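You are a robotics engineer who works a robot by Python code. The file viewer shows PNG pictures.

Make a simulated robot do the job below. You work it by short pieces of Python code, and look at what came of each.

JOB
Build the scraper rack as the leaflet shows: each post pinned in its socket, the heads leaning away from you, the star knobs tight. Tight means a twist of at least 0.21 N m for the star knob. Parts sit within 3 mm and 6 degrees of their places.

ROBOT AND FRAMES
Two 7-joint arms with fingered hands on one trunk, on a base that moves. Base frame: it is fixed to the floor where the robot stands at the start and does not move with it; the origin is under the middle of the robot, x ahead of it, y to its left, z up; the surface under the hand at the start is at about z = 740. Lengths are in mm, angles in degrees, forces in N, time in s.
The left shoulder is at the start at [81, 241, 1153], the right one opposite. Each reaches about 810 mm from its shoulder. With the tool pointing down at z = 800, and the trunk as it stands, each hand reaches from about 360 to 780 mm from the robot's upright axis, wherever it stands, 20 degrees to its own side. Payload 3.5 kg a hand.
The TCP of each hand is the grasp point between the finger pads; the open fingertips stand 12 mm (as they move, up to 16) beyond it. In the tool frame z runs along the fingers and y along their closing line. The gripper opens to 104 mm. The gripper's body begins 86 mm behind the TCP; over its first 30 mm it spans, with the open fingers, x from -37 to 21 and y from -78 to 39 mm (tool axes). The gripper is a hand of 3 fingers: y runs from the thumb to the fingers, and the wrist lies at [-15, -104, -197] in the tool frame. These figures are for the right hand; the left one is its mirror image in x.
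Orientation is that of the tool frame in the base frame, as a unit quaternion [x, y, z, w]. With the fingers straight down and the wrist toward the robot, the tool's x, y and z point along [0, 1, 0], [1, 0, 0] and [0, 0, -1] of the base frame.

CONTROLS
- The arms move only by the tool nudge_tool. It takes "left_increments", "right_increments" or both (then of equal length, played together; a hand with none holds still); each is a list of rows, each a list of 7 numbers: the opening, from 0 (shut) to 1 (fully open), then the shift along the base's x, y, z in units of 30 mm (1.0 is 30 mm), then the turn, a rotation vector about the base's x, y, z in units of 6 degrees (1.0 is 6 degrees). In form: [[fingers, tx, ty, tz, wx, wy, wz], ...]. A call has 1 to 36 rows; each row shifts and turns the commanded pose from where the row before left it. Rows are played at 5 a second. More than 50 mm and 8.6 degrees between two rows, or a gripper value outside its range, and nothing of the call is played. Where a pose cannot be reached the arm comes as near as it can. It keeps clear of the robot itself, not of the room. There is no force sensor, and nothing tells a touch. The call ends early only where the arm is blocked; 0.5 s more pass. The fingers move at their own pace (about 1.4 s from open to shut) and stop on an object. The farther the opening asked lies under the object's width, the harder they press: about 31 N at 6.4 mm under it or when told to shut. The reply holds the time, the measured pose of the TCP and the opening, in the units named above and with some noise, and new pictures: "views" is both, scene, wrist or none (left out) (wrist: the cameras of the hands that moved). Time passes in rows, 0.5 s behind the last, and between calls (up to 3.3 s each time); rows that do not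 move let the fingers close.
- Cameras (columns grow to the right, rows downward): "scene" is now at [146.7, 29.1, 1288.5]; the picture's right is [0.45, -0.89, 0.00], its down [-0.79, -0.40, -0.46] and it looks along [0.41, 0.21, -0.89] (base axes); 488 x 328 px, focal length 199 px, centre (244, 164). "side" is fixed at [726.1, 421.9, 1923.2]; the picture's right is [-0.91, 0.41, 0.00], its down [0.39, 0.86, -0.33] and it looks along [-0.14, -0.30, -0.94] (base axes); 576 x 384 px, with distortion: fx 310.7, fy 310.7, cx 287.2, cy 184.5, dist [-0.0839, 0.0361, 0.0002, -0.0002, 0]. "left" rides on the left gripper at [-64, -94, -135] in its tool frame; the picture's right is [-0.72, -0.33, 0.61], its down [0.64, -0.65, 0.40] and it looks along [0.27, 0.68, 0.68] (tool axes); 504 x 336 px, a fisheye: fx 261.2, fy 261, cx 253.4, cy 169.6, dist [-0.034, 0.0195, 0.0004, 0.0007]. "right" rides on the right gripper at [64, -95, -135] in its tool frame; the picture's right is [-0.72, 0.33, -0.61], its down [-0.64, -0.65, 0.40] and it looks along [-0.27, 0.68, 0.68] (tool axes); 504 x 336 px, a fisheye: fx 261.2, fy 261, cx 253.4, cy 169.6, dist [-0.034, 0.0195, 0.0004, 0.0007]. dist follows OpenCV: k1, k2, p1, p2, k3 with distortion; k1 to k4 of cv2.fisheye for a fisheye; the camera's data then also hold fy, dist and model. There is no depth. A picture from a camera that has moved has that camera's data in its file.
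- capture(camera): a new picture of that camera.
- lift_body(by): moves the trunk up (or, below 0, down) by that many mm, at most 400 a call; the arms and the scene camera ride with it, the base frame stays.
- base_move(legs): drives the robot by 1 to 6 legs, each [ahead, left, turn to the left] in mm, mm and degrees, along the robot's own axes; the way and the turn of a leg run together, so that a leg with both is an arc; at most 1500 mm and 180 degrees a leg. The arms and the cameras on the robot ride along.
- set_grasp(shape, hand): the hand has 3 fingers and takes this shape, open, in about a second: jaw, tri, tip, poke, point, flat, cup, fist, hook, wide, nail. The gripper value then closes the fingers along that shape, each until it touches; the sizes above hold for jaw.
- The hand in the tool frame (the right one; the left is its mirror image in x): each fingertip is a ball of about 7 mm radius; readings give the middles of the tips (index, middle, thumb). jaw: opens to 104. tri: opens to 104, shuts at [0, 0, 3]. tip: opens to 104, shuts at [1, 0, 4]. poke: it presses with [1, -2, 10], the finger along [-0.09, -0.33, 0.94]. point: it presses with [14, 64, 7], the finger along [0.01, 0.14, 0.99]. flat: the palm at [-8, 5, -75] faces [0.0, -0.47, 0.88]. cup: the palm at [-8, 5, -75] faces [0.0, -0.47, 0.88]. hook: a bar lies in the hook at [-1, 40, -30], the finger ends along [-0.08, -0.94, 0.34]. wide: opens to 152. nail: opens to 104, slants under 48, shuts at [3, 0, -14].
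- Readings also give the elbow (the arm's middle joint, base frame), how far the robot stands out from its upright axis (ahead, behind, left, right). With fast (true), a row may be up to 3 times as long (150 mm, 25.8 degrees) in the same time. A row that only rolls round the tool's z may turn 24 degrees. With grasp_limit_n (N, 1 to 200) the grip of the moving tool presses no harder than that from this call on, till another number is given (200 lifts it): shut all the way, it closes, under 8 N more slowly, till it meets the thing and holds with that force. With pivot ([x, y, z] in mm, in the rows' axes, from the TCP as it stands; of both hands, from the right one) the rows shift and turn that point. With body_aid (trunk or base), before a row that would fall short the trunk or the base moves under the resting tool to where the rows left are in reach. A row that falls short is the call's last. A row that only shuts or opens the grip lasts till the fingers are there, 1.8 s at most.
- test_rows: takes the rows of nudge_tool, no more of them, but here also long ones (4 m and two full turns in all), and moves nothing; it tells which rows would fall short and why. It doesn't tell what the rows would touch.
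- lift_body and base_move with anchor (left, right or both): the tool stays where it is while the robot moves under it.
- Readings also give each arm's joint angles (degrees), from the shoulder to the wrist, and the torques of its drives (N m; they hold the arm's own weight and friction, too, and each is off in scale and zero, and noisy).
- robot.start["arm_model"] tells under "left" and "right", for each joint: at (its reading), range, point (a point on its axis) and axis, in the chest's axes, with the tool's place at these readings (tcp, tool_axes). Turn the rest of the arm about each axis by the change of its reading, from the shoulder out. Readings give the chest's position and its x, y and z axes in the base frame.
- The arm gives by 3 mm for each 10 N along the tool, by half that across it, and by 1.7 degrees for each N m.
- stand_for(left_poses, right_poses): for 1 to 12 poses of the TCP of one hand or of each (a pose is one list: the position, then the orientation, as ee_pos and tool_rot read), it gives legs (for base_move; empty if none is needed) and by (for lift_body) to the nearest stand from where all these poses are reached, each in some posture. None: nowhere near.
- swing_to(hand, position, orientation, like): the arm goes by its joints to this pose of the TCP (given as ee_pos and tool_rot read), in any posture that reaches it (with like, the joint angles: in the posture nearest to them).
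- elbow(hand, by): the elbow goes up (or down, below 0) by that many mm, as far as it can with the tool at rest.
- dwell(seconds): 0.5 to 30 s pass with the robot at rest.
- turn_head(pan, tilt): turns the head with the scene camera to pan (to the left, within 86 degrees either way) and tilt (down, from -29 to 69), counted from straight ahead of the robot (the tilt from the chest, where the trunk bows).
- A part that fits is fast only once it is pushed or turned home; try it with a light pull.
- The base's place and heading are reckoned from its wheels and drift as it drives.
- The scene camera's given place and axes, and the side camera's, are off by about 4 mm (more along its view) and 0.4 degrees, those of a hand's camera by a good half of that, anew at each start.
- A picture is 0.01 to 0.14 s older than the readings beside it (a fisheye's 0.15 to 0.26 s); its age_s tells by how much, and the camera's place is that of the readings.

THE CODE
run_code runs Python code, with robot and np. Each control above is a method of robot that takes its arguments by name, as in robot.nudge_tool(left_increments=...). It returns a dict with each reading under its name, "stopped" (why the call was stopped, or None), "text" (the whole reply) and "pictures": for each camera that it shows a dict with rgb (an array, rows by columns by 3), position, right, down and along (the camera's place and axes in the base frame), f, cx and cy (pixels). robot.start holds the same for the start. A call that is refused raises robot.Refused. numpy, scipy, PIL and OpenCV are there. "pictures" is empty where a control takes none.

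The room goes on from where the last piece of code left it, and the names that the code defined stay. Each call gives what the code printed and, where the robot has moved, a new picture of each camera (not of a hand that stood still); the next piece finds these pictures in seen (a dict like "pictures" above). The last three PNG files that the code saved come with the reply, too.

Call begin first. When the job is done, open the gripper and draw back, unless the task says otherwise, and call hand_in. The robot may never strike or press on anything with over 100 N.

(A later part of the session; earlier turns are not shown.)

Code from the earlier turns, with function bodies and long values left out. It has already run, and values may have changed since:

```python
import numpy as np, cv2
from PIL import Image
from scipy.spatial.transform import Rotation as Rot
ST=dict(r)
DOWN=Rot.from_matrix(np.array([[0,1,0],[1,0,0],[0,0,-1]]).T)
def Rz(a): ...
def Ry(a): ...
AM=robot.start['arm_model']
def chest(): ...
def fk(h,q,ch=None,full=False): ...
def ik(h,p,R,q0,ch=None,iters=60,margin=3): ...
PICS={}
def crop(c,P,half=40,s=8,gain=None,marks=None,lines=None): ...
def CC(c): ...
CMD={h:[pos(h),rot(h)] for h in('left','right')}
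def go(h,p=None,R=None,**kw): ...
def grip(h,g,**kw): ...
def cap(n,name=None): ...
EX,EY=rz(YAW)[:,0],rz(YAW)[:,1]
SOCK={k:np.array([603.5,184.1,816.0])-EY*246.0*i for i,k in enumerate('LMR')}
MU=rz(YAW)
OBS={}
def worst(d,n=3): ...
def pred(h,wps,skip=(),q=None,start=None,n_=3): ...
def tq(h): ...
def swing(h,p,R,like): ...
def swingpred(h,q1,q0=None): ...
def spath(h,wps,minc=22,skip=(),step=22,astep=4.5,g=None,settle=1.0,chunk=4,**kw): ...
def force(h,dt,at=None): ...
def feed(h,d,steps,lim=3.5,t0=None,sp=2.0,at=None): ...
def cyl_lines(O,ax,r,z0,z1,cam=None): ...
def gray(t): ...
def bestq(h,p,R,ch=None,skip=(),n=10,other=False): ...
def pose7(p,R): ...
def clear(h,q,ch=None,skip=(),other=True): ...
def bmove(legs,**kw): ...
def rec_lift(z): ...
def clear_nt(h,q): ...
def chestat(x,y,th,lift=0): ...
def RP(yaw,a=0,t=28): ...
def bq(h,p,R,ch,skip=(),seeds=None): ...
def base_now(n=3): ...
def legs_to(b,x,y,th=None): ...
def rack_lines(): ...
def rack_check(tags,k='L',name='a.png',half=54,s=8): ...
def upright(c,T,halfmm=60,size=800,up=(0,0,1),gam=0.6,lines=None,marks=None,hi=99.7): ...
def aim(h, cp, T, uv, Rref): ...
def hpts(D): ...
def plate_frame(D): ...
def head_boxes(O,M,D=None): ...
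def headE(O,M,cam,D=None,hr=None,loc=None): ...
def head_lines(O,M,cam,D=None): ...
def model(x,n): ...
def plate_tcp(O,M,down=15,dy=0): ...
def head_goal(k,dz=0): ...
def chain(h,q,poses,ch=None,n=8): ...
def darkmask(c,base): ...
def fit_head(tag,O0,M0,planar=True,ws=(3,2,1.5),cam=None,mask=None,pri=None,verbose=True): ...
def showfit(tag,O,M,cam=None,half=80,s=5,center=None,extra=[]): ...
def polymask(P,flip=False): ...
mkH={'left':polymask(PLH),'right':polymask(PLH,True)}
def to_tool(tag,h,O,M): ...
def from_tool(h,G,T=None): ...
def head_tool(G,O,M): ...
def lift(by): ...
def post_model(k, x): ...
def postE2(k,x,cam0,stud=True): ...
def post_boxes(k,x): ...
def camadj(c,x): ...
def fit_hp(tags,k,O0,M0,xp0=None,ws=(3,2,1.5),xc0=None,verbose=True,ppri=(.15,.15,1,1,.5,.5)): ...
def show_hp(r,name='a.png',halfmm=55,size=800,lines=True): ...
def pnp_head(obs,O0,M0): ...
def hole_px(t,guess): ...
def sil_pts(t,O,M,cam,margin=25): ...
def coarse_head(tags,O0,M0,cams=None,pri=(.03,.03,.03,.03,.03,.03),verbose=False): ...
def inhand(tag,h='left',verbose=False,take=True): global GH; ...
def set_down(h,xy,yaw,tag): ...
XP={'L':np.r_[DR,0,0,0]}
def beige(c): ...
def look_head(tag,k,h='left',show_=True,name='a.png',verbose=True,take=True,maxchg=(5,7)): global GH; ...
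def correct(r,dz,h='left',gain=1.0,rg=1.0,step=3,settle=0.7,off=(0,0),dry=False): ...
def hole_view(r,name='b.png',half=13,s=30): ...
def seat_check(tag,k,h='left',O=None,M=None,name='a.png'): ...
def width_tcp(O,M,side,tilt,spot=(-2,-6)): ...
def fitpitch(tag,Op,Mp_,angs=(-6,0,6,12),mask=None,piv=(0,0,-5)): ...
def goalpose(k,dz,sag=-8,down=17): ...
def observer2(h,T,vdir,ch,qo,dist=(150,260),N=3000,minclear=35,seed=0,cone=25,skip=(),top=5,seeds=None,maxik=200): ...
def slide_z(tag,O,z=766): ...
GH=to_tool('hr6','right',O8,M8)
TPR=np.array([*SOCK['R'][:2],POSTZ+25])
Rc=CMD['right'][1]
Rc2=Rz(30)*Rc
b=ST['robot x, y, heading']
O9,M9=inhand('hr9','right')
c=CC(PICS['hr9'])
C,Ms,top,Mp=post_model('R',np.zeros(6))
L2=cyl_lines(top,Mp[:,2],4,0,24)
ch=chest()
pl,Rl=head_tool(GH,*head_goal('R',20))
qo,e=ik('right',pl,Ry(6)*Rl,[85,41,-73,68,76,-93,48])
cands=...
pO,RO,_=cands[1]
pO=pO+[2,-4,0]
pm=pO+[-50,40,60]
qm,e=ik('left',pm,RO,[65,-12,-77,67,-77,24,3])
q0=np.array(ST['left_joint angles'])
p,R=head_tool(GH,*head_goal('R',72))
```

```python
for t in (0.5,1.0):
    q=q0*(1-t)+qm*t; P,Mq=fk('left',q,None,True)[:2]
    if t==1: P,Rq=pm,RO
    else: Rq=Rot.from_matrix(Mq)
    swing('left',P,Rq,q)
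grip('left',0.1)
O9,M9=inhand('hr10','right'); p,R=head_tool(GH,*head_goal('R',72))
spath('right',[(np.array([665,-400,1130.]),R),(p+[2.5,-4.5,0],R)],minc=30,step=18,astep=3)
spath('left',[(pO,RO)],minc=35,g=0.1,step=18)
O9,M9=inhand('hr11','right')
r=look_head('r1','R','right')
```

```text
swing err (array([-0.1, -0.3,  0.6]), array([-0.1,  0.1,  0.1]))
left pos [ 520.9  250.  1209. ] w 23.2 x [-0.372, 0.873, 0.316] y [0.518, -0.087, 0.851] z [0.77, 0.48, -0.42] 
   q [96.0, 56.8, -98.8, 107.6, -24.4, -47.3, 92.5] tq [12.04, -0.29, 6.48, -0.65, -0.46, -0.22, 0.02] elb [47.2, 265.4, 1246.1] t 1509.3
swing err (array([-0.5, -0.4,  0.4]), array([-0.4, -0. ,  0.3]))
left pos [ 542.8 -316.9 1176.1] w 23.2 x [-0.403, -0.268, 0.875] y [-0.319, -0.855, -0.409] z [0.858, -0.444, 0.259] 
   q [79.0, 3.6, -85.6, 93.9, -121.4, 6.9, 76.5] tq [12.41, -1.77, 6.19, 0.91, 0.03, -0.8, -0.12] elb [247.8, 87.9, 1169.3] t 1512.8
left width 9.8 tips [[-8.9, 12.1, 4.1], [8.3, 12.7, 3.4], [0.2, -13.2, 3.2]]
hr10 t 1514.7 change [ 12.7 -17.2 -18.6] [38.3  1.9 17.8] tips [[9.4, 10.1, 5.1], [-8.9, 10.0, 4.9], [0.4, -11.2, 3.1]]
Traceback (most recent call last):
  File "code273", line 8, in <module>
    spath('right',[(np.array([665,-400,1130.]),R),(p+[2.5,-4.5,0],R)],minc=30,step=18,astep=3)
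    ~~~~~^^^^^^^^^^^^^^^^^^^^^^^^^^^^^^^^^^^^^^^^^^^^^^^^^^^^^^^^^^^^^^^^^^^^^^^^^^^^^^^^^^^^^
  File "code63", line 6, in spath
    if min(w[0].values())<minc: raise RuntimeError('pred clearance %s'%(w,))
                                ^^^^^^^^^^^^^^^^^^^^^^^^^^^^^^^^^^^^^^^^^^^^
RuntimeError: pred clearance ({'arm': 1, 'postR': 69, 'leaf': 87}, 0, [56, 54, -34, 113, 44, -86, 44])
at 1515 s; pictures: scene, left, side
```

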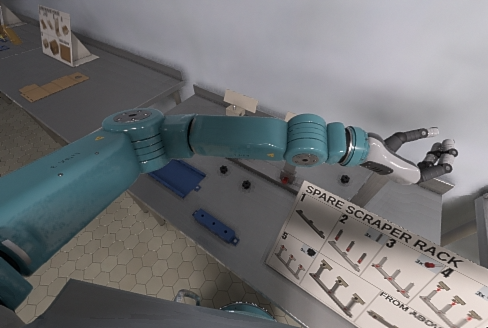

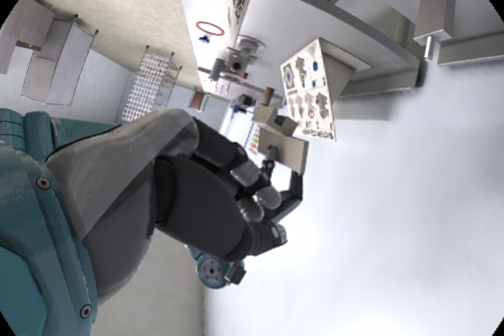

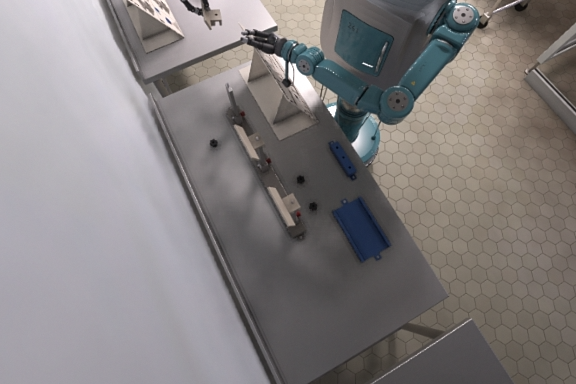

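```python
Gbad=GH
G9=(Gbad[0]-np.array([12.7,-17.2,-18.6]),Rot.from_rotvec([38.3,1.9,17.8],degrees=True).inv().as_matrix()@Gbad[1]); print(G9[0])
def inhand2(tag,h,G,take=True,angs=(-8,-4,0,4,8),name='a.png'):
    if take: cap(h,tag)
    Op,Mp_=from_tool(h,G,PICS[tag]['T'][h]); piv=Mp_.T@(PICS[tag]['T'][h][0]-Op)
    O,M=fitpitch(tag,Op,Mp_,angs=angs,mask=mkH[h],piv=piv); G2=to_tool(tag,h,O,M)
    print('change',G2[0]-G[0],Rot.from_matrix(G2[1]@G[1].T).as_rotvec(degrees=True))
    if name: Image.fromarray(showfit(tag,O,M,half=110,s=4)).save(name)
    return G2
GH=inhand2('hr10','right',G9,take=False)
```

```text
[ -1.9 -22.4  38.4]
[153, 154, 154, 122, 108] [ 577.  -526.7 1109. ] [ -0.7  -9.5 -12.9] rear foot 1088.3 front foot 1080.7
change [0.5 1.1 1.8] [-1.8  0.1  0.7]
crop origin 95 145 s 4
at 1515 s; pictures: a.png
```

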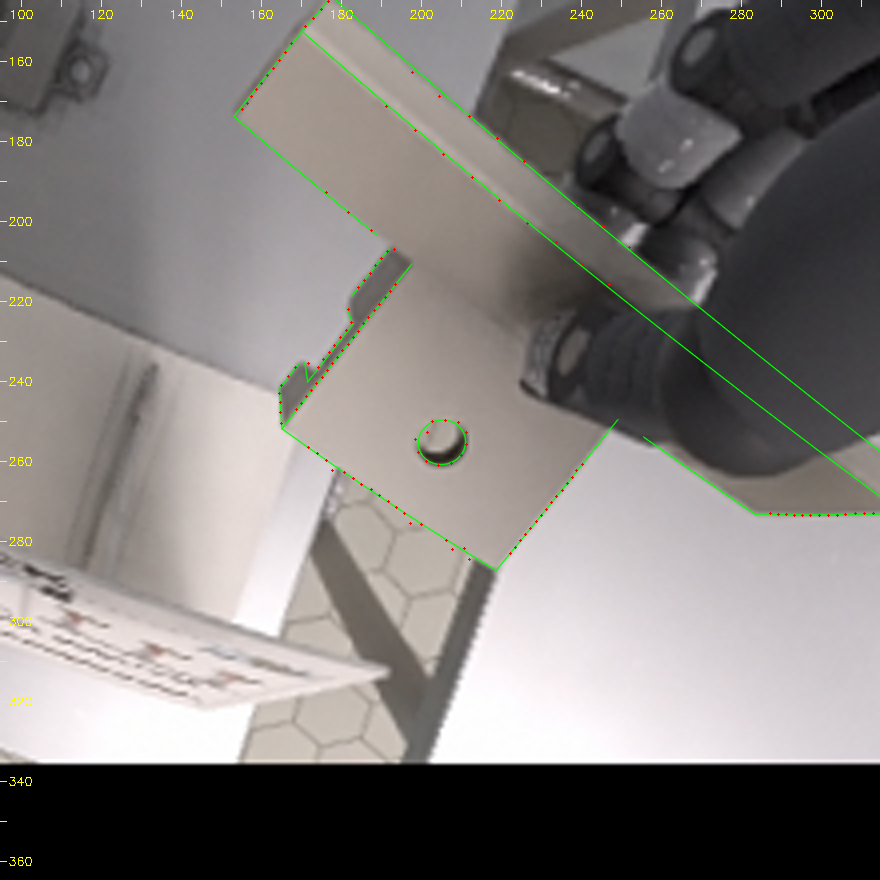

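```python
p,R=head_tool(GH,*head_goal('R',70)); p=p+[2.5,-4.5,0]; print(p)
spath('right',[(np.array([675,-420,1125.]),R),(p,R)],minc=28,step=18,astep=3)
spath('left',[(pO,RO)],minc=35,g=0.1,step=18)
GH=inhand2('hr11','right',GH,name=None)
r=look_head('r1','R','right')
```

```text
[ 675.1 -307.4 1086.9]
right clear {'postR': 61, 'arm': 70, 'leaf': 159} q [87.3, 40.1, -62.1, 67.2, 71.2, -105.4, 45.2]
left clear {'arm': 56, 'leaf': 60, 'headM': 72} q [85.3, -10.9, -103.8, 68.8, -122.1, -13.2, 87.0]
[131, 128, 131, 75, 81] [ 635.2 -311.6 1060.2] [ 0.9 -5.1  3.2] rear foot 1037.0 front foot 1032.9
change [0.8 3.1 1.8] [-4.8  1.  -0.1]
{'r1r': (161, 0.37), 'r1l': (335, 0.35)}
ceiling hole - post top [1.68, -0.01, 66.22] rot [-0.3 -4.9  0.4] | post [ 1.  -5.2 -1.3 -0.2 -0.2 -0. ] cams [-0.1, 0.1, 0.1, -0.1, 0.1, 0.1, 0.2, -0.0, 0.5, 0.2, -0.1, -0.2]
   change in hand [1.  1.1] ok
at 1525 s; pictures: scene, right, left, side, a.png
```

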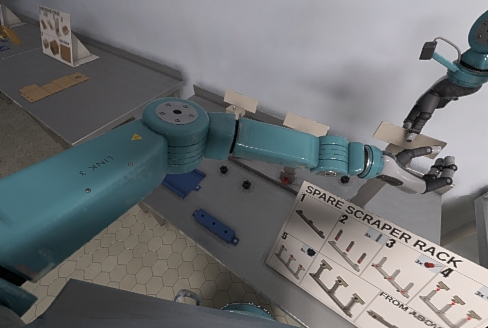

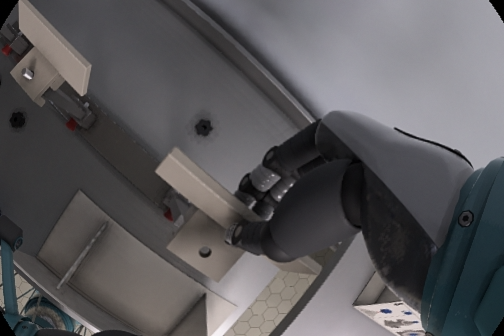

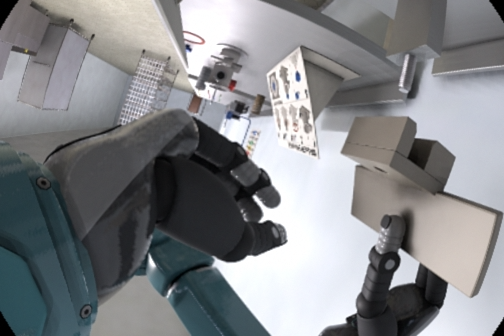

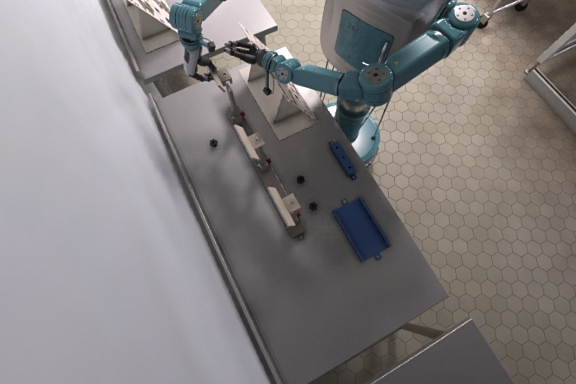

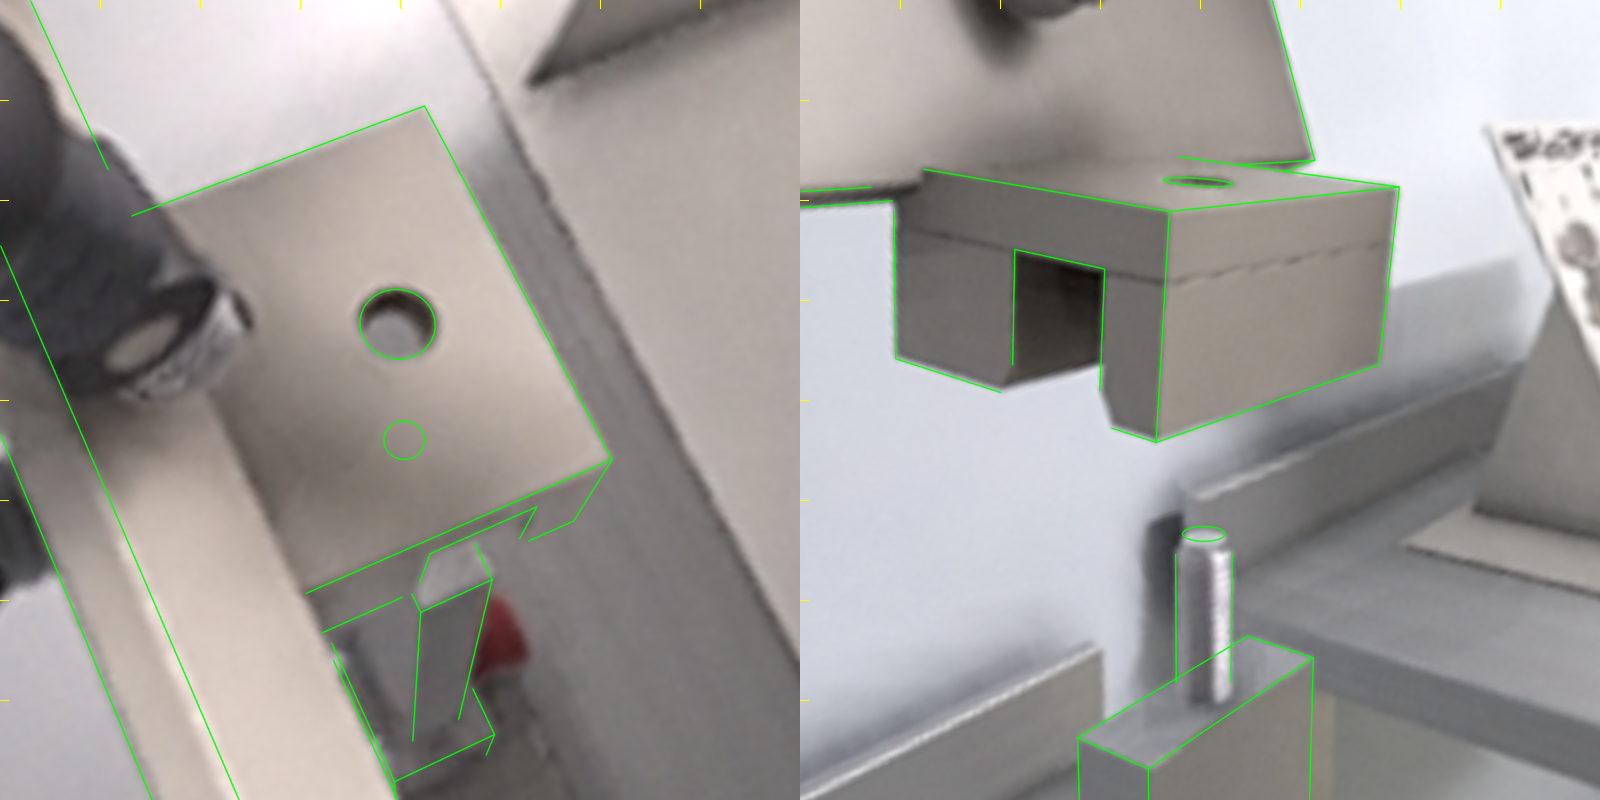

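```python
XP['R']=np.array([1.0,-5.2,-1.3,-0.2,0,0])
for i,(dz,g_,rg_) in enumerate([(48,1,0.8),(36,0.8,0.6),(28,0.8,0.5)]):
    correct(r,dz,'right',gain=g_,rg=rg_,step=4); r=look_head('r2%d'%i,'R','right',show_=(i==2))
    if not r['ok']: break
print(ST['right_joint angles'],ST['right_fingertips'],worst(clear('right',ST['right_joint angles'],skip=('postR',))))
```

```text
{'r20r': (157, 0.37), 'r20l': (294, 0.34)}
ceiling hole - post top [-1.54, 0.43, 52.37] rot [-1.2  3.4 -0.8] | post [ 1.  -4.9 -1.3 -0.2  0.1  0.1] cams [-0.1, -0.0, -1.1, -0.1, -0.1, -0.0, 0.1, -0.0, 0.3, 0.0, 0.0, 0.0]
   change in hand [1.9 4.3] ok
{'r21r': (175, 0.4), 'r21l': (262, 0.42)}
ceiling hole - post top [0.9, 0.2, 33.5] rot [ 1.4 -1.1 -0.4] | post [ 1.  -5.5 -1.3 -0.2 -0.  -0. ] cams [-0.2, 1.1, -1.5, -0.0, -0.1, -0.0, 0.2, -0.2, 0.9, 0.0, 0.3, -0.0]
   change in hand [2.4 3.1] ok
{'r22r': (162, 0.31), 'r22l': (257, 0.41)}
ceiling hole - post top [-2.15, 0.74, 29.31] rot [ 1.1  1.  -0.2] | post [ 1.4 -5.3 -1.3 -0.1  0.1  0.1] cams [-0.4, 0.1, -0.4, -0.0, 0.0, -0.0, 0.1, -0.1, 0.1, 0.1, -0.0, 0.0]
   change in hand [1.7 1.9] ok
[82.8, 39.3, -62.3, 64.4, 71.1, -101.9, 43.0] [[9.4, 8.5, 3.5], [-9.9, 8.9, 3.8], [-0.6, -9.8, 3.0]] {'arm': 68, 'leaf': 142, 'headM': 166}
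at 1531 s; pictures: scene, right, side, a.png
```

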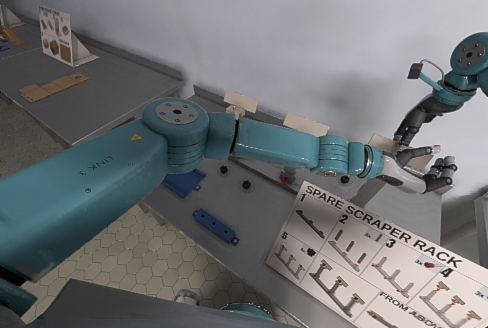

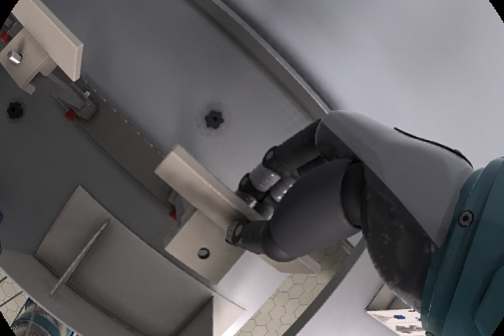

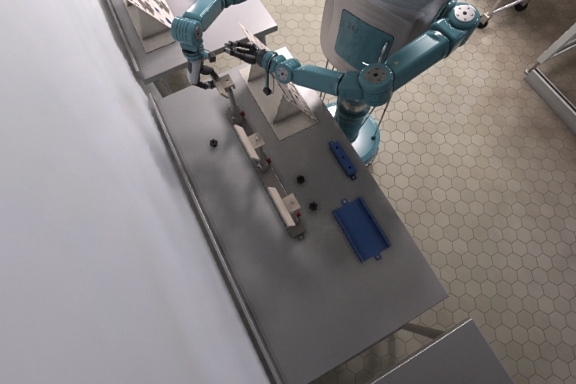

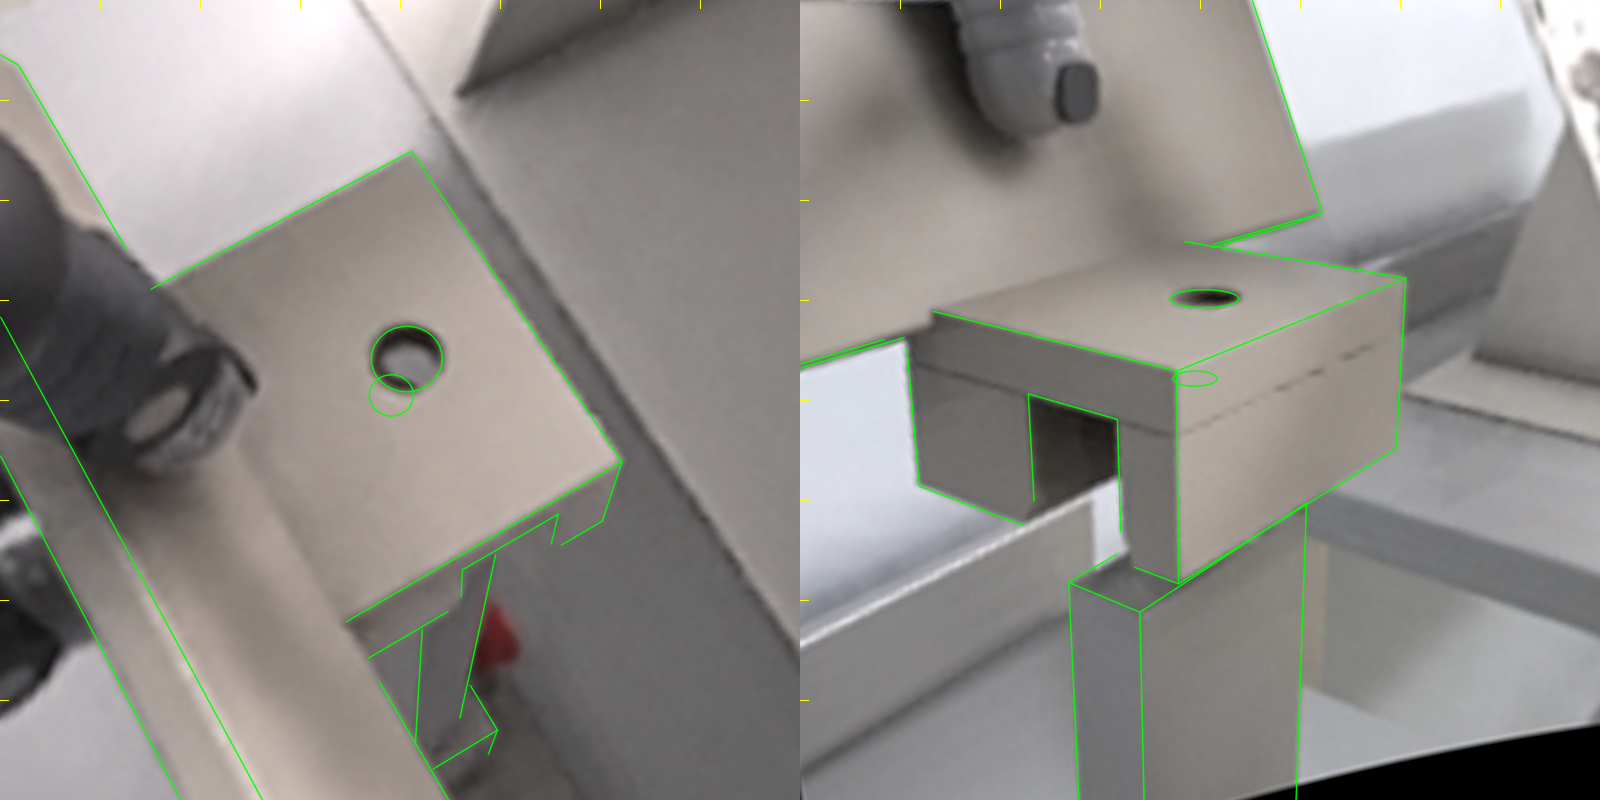

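```python
for i in range(4):
    correct(r,27,'right',gain=0.6,rg=0.3,step=2); r=look_head('r3%d'%i,'R','right',show_=False)
    if not r['ok'] or np.hypot(*r['d'][:2])<1.2: break
if r['ok'] and np.hypot(*r['d'][:2])<1.3:
    t0=tq('right'); correct(r,20.5,'right',gain=0.6,rg=0.3,step=2); print(force('right',tq('right')-t0)); r=look_head('r4','R','right')
else: show_hp(r,'a.png')
hole_view(r)
```

```text
{'r30r': (169, 0.3), 'r30l': (252, 0.39)}
ceiling hole - post top [-1.36, -0.04, 29.14] rot [0.2 3.4 0.1] | post [ 1.1 -5.  -1.2 -0.1  0.1  0.2] cams [0.0, -0.1, -0.5, -0.0, -0.0, -0.4, -0.0, 0.1, 0.0, 0.0, 0.0, 0.0]
   change in hand [2.3 2.8] ok
{'r31r': (168, 0.33), 'r31l': (225, 0.33)}
ceiling hole - post top [0.27, 0.07, 25.46] rot [ 0.9 -0.1  0.3] | post [ 1.  -5.1 -1.5 -0.2 -0.   0. ] cams [0.1, 0.0, 0.4, -0.1, -0.0, 0.0, -0.1, -0.0, 0.0, 0.1, 0.0, -0.0]
   change in hand [1.8 2.9] ok
[0.  0.2 0.1]
{'r4r': (131, 0.54), 'r4l': (218, 0.29)}
ceiling hole - post top [0.27, -0.16, 19.13] rot [-0.5 -0.8  0.5] | post [ 1.  -5.3 -1.5 -0.2  0.1  0. ] cams [-0.5, 0.1, 0.2, -0.0, 0.0, -0.0, 0.6, -0.1, 0.1, 0.0, -0.0, -0.0]
   change in hand [1.1 1. ] ok
crop origin 191 241 s 30
crop origin 191 241 s 30
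at 1536 s; pictures: scene, right, side, a.png, b.png
```

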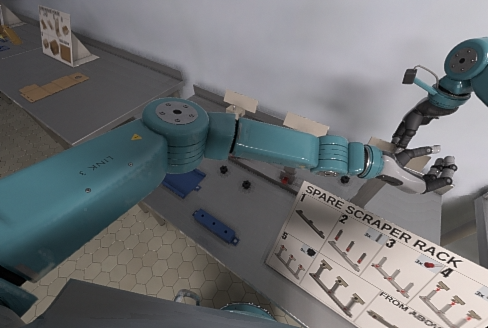

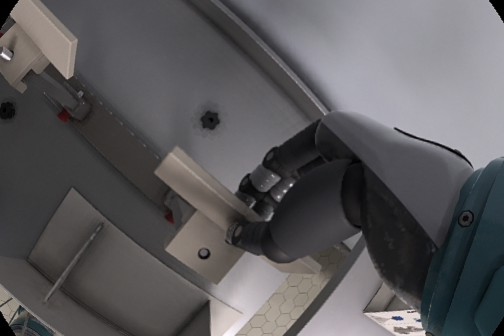

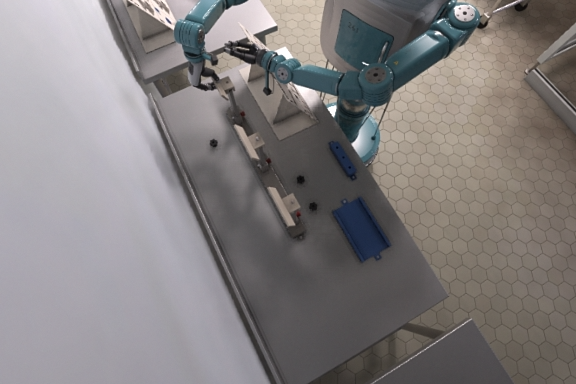

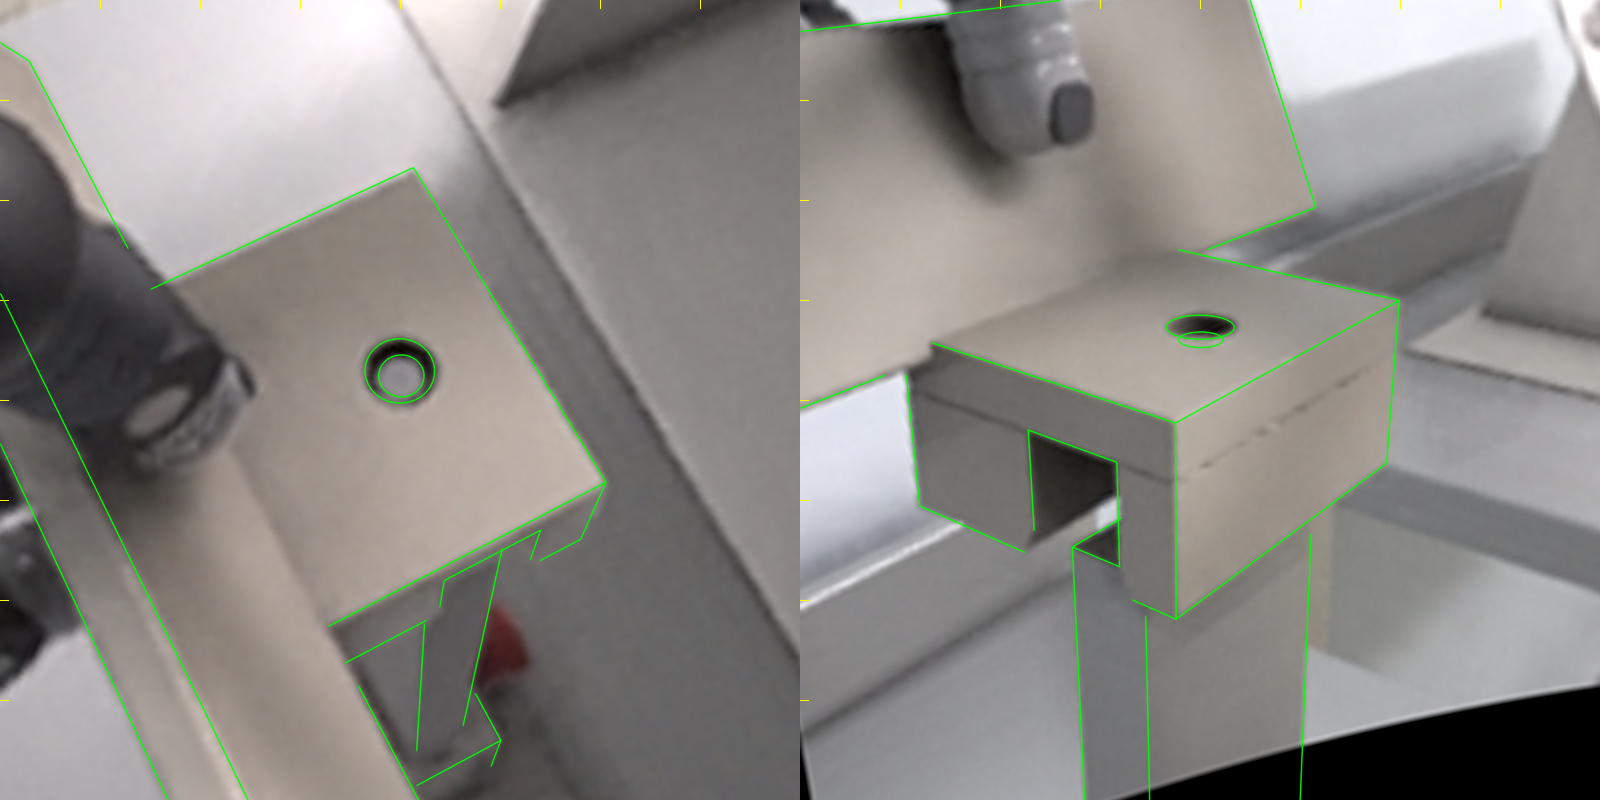

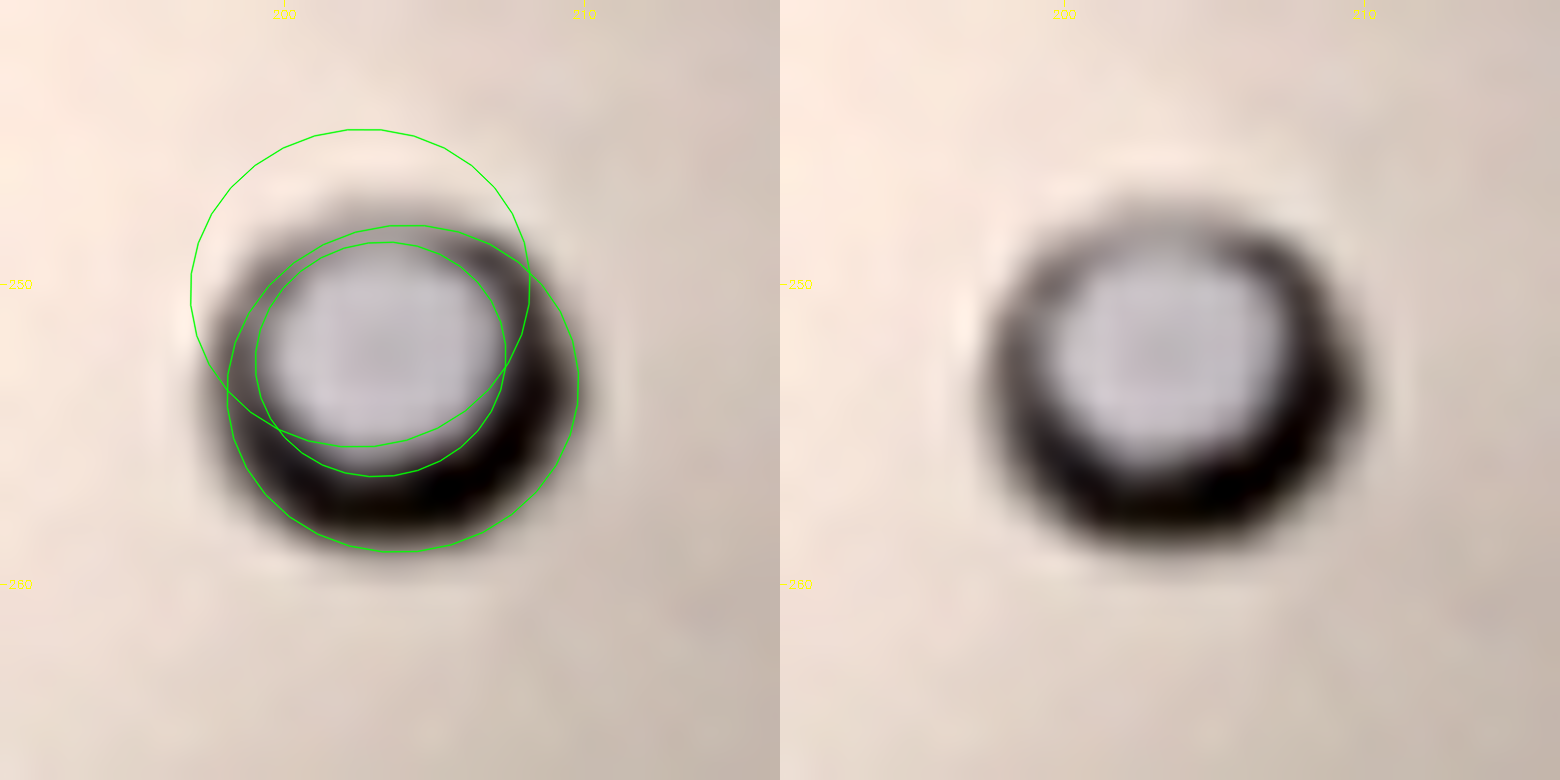

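```python
t0=tq('right')
for i,dz in enumerate((12,6,0.5)):
    correct(r,dz,'right',gain=0.5,rg=0.4,step=2); F=force('right',tq('right')-t0); print(F); r=look_head('r5%d'%i,'R','right',show_=(i==2))
    if not r['ok'] or abs(r['d'][2]-dz)>3 or np.linalg.norm(F)>4: show_hp(r,'a.png'); break
```

```text
[ 0.  -0.1  0.1]
{'r50r': (171, 0.38), 'r50l': (214, 0.33)}
ceiling hole - post top [0.12, 0.74, 13.35] rot [ 0.8  1.1 -0.5] | post [ 1.  -5.2 -1.7 -0.2 -0.1  0.1] cams [-0.0, 0.0, 0.1, -0.2, -0.0, 0.1, 0.0, -0.1, 0.2, 0.1, 0.0, -0.1]
   change in hand [1.5 1.9] ok
[ 0.1 -0.1 -0.2]
{'r51r': (171, 0.34), 'r51l': (232, 0.3)}
ceiling hole - post top [-0.4, 0.19, 5.47] rot [-1.   1.4  0.4] | post [ 1.1 -5.1 -1.  -0.1  0.1  0.1] cams [-0.9, 0.0, -0.1, -0.0, -0.0, 0.0, 0.3, -0.1, -0.2, 0.1, 0.0, -0.0]
   change in hand [1.4 1.8] ok
[-0.  -0.1  0.1]
{'r52r': (181, 0.37), 'r52l': (222, 0.28)}
ceiling hole - post top [0.18, -0.69, -0.37] rot [ 0.  -0.8  0.4] | post [ 0.9 -4.9 -1.3 -0.1  0.7  0.4] cams [-0.4, -0.1, 0.3, -0.0, -0.0, 0.0, 1.0, 0.0, -1.1, 0.0, 0.0, -0.0]
   change in hand [1.2 1.9] ok
at 1542 s; pictures: scene, right, side, a.png
```

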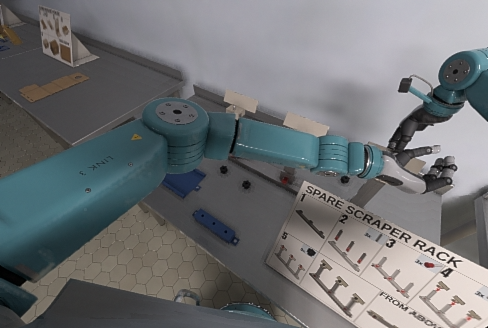

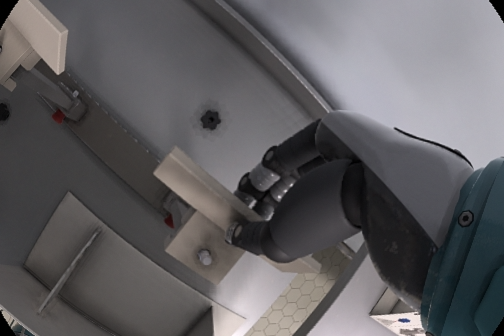

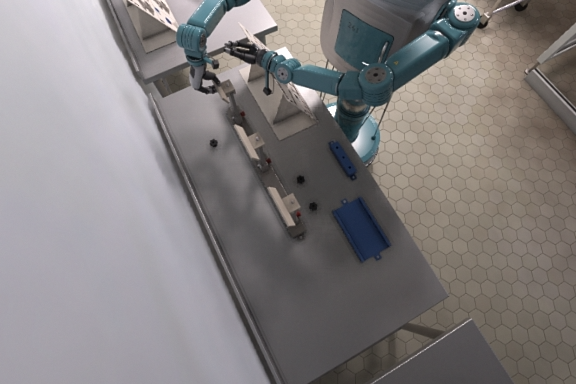

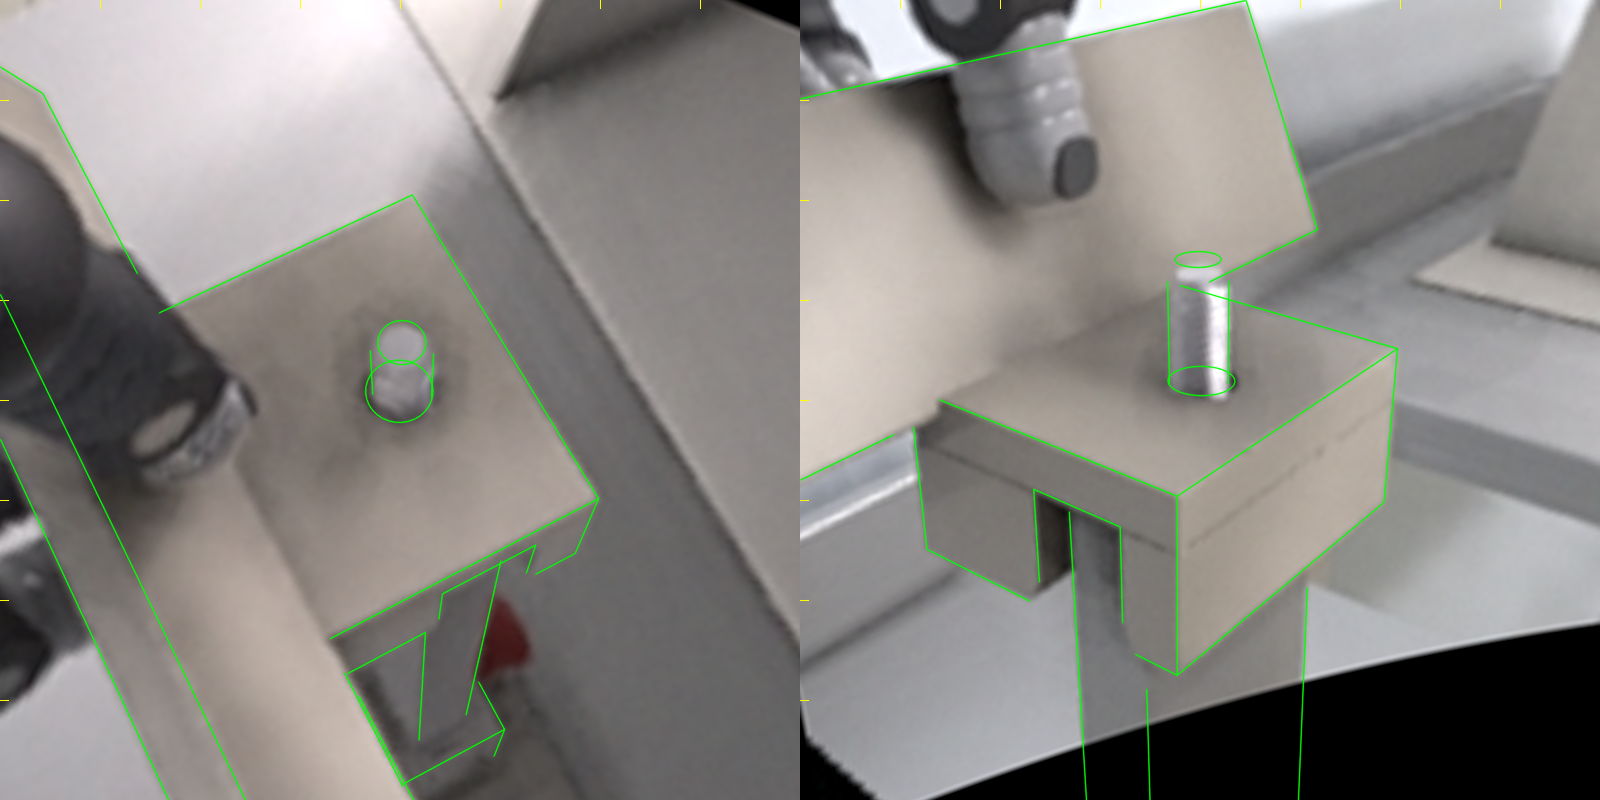

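```python
t0=tq('right'); feed('right',[0,0,-1],[1.2],t0=t0,lim=3,sp=1)
grip('right',0.16); grip('right',0.24)
go('right',CMD['right'][0]-CMD['right'][1].apply([0,0,45]),step=6)
r=seat_check('r6','R','right')
OBS['headR']=(np.array([*SOCK['R'][:2],1000])+17*EX,MU,(34,69,34))
```

```text
1.2 F [ 0.1  0.  -0.1] [0.02, 0.0, -0.03] [-1.  -0.2 -0.3]
right width 13.6 tips [[8.4, 15.3, 4.1], [-8.0, 15.0, 4.1], [0.2, -16.0, 3.1]]
right width 21.2 tips [[9.7, 18.9, 3.8], [-10.2, 19.8, 4.4], [0.1, -20.2, 3.4]]
{'r6r': (134, 0.35), 'r6l': (243, 0.27)}
ceiling hole - post top [0.36, -0.43, 1.37] rot [-0.1  4.4 -0.1] | post [ 1.2 -5.2 -1.3 -0.1  0.3 -0. ] cams [-0.6, 0.3, -0.2, 0.0, 0.0, -0.1, 0.2, -0.4, 0.2, -0.0, -0.0, 0.0]
at 1549 s; pictures: scene, right, side, a.png
```

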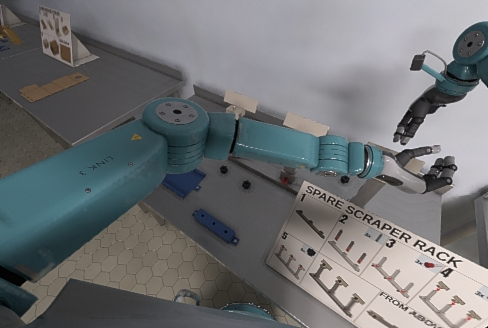

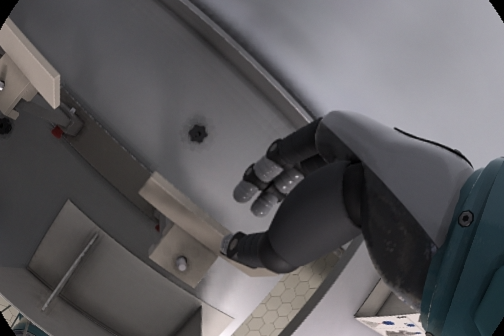

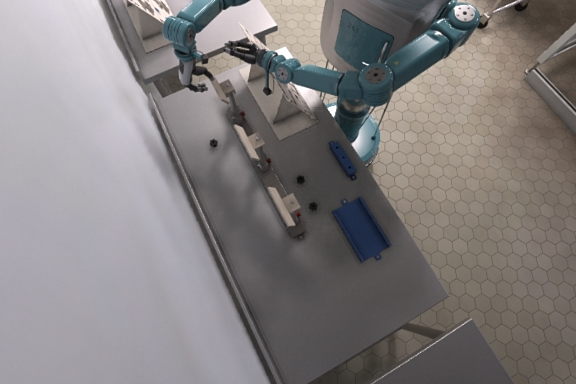

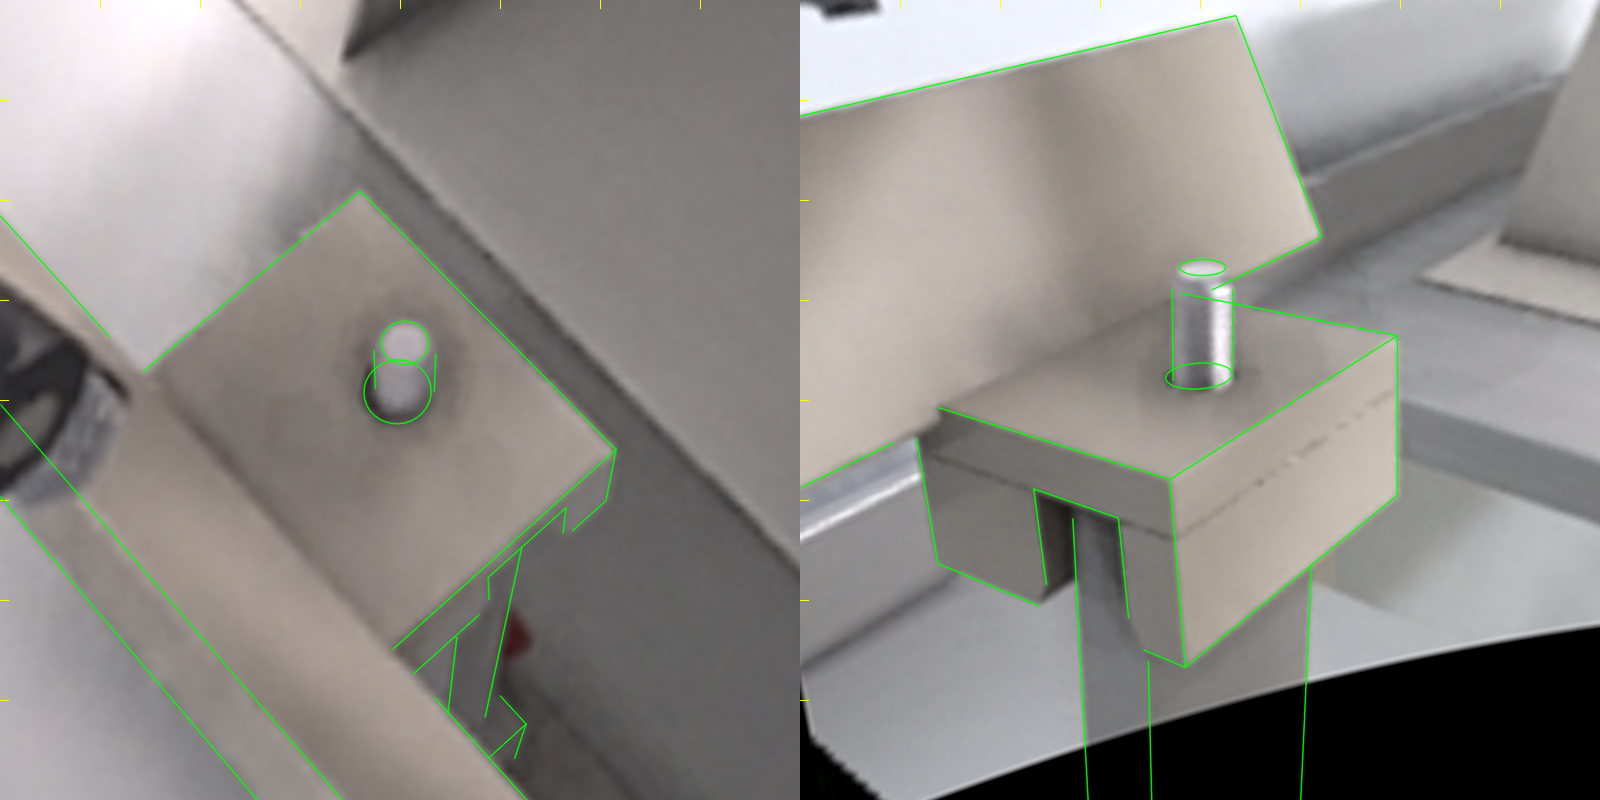

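```python
spath('left',[(pm,RO)],minc=30,step=20)
spath('right',[(CMD['right'][0]+[5,-15,45],CMD['right'][1]),(np.array([640,-500,1150.]),Ry(-25)*CMD['right'][1])],minc=12,step=20)
P,Mq,pts,axs=fk('right',ST['right_joint angles'],None,True); print('J7 axis in tool',Mq.T@axs[6],'point',Mq.T@(pts[6]-P),'TCP dist',np.linalg.norm(np.cross(axs[6],P-pts[6])))
def sweep(h,T,psis,ch,q0,skip=()):
    q=q0; out=[]; lo,hi=np.array(AM[h]['range']).T; W={}; E=0; mm=999
    for ps in psis:
        q,e=ik(h,T,Rz(ps)*DOWN,q,ch); E=max(E,e); mm=min(mm,np.minimum(q-lo,hi-q).min()); out.append(q.round().astype(int).tolist())
        for k,v in clear(h,q,ch,skip=skip,other=False).items(): W[k]=min(W.get(k,1e9),v)
    return round(E),round(mm),worst(W,2),out[0],out[-1]
TM=np.array([*SOCK['M'][:2],1022])
for st in [(40,-30,27),(40,20,30),(40,60,35),(40,0,45),(40,80,45),(40,120,45),(40,40,15),(40,100,20)]:
    for lf in (90,160):
        ch=chestat(*st,lf); q0=bq('right',TM,Rz(30)*DOWN,ch,skip=('postM','headM'),seeds=[[80,60,-70,100,80,-70,30]])
        if q0: print(st,lf,sweep('right',TM,np.arange(30,171,20),ch,q0[1],skip=('postM','headM')))
```

```text
left clear {'arm': 54, 'leaf': 82, 'headM': 115} q [79.5, 4.0, -86.2, 94.5, -122.2, 6.9, 77.5]
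right clear {'headR': 50, 'postR': 93, 'arm': 99} q [82.7, 83.4, -55.0, 109.1, 73.5, -93.6, 44.5]
J7 axis in tool [0.  0.6 0.8] point [ -15.1  -71.4 -153.4] TCP dist 38.40175897964023
(40, -30, 27) 90 (0, 3, {'headR': 111, 'headL': 125}, [77, 66, -74, 117, 55, -68, 52], [88, 34, -81, 50, 113, -112, -122])
(40, -30, 27) 160 (0, 7, {'headR': 112, 'headL': 125}, [68, 63, -78, 110, 46, -59, 54], [81, 26, -83, 33, 108, -108, -134])
(40, 20, 30) 90 (0, 3, {'headR': 111, 'headL': 125}, [73, 81, -72, 122, 58, -61, 48], [86, 49, -79, 62, 114, -112, -121])
(40, 20, 30) 160 (0, 8, {'headR': 111, 'headL': 125}, [64, 76, -77, 115, 48, -53, 52], [78, 42, -80, 50, 109, -107, -130])
(40, 60, 35) 90 (0, 3, {'headR': 112, 'headL': 125}, [70, 98, -74, 126, 63, -52, 44], [83, 64, -76, 71, 115, -112, -122])
(40, 60, 35) 160 (0, 9, {'headR': 112, 'headL': 125}, [61, 92, -79, 120, 50, -43, 52], [73, 58, -77, 62, 110, -106, -130])
(40, 0, 45) 90 (0, 8, {'headR': 112, 'headL': 125}, [70, 106, -76, 132, 57, -53, 56], [78, 74, -74, 80, 118, -107, -116])
(40, 0, 45) 160 (0, 15, {'headR': 112, 'headL': 125}, [60, 99, -83, 126, 42, -45, 66], [68, 69, -74, 72, 115, -100, -123])
(40, 80, 45) 90 (0, 7, {'headR': 112, 'headL': 125}, [70, 120, -82, 130, 67, -39, 40], [84, 85, -83, 81, 119, -108, -125])
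(40, 80, 45) 160 (0, 16, {'headR': 112, 'headL': 125}, [62, 111, -90, 125, 46, -31, 56], [73, 80, -85, 74, 118, -99, -132])
(40, 120, 45) 90 (0, 5, {'headR': 112, 'headL': 125}, [70, 126, -85, 127, 75, -34, 28], [88, 90, -88, 80, 118, -110, -131])
(40, 120, 45) 160 (0, 16, {'headR': 112, 'headL': 125}, [63, 117, -94, 122, 53, -25, 46], [82, 84, -97, 74, 119, -99, -138])
(40, 40, 15) 90 (1, 3, {'headR': 112, 'headL': 125}, [78, 58, -74, 108, 60, -64, 38], [100, 9, -144, 19, 160, -112, -151])
(40, 40, 15) 160 (16, 3, {'headR': 112, 'headL': 125}, [70, 54, -78, 101, 53, -55, 39], [84, 6, -83, 5, 99, -112, -154])
(40, 100, 20) 90 (0, 3, {'headR': 111, 'headL': 125}, [74, 76, -71, 114, 66, -57, 32], [96, 38, -99, 47, 121, -112, -138])
(40, 100, 20) 160 (0, 3, {'headR': 112, 'headL': 125}, [65, 72, -76, 107, 58, -48, 35], [82, 29, -87, 29, 107, -112, -148])
at 1558 s; pictures: scene, right, left, side
```

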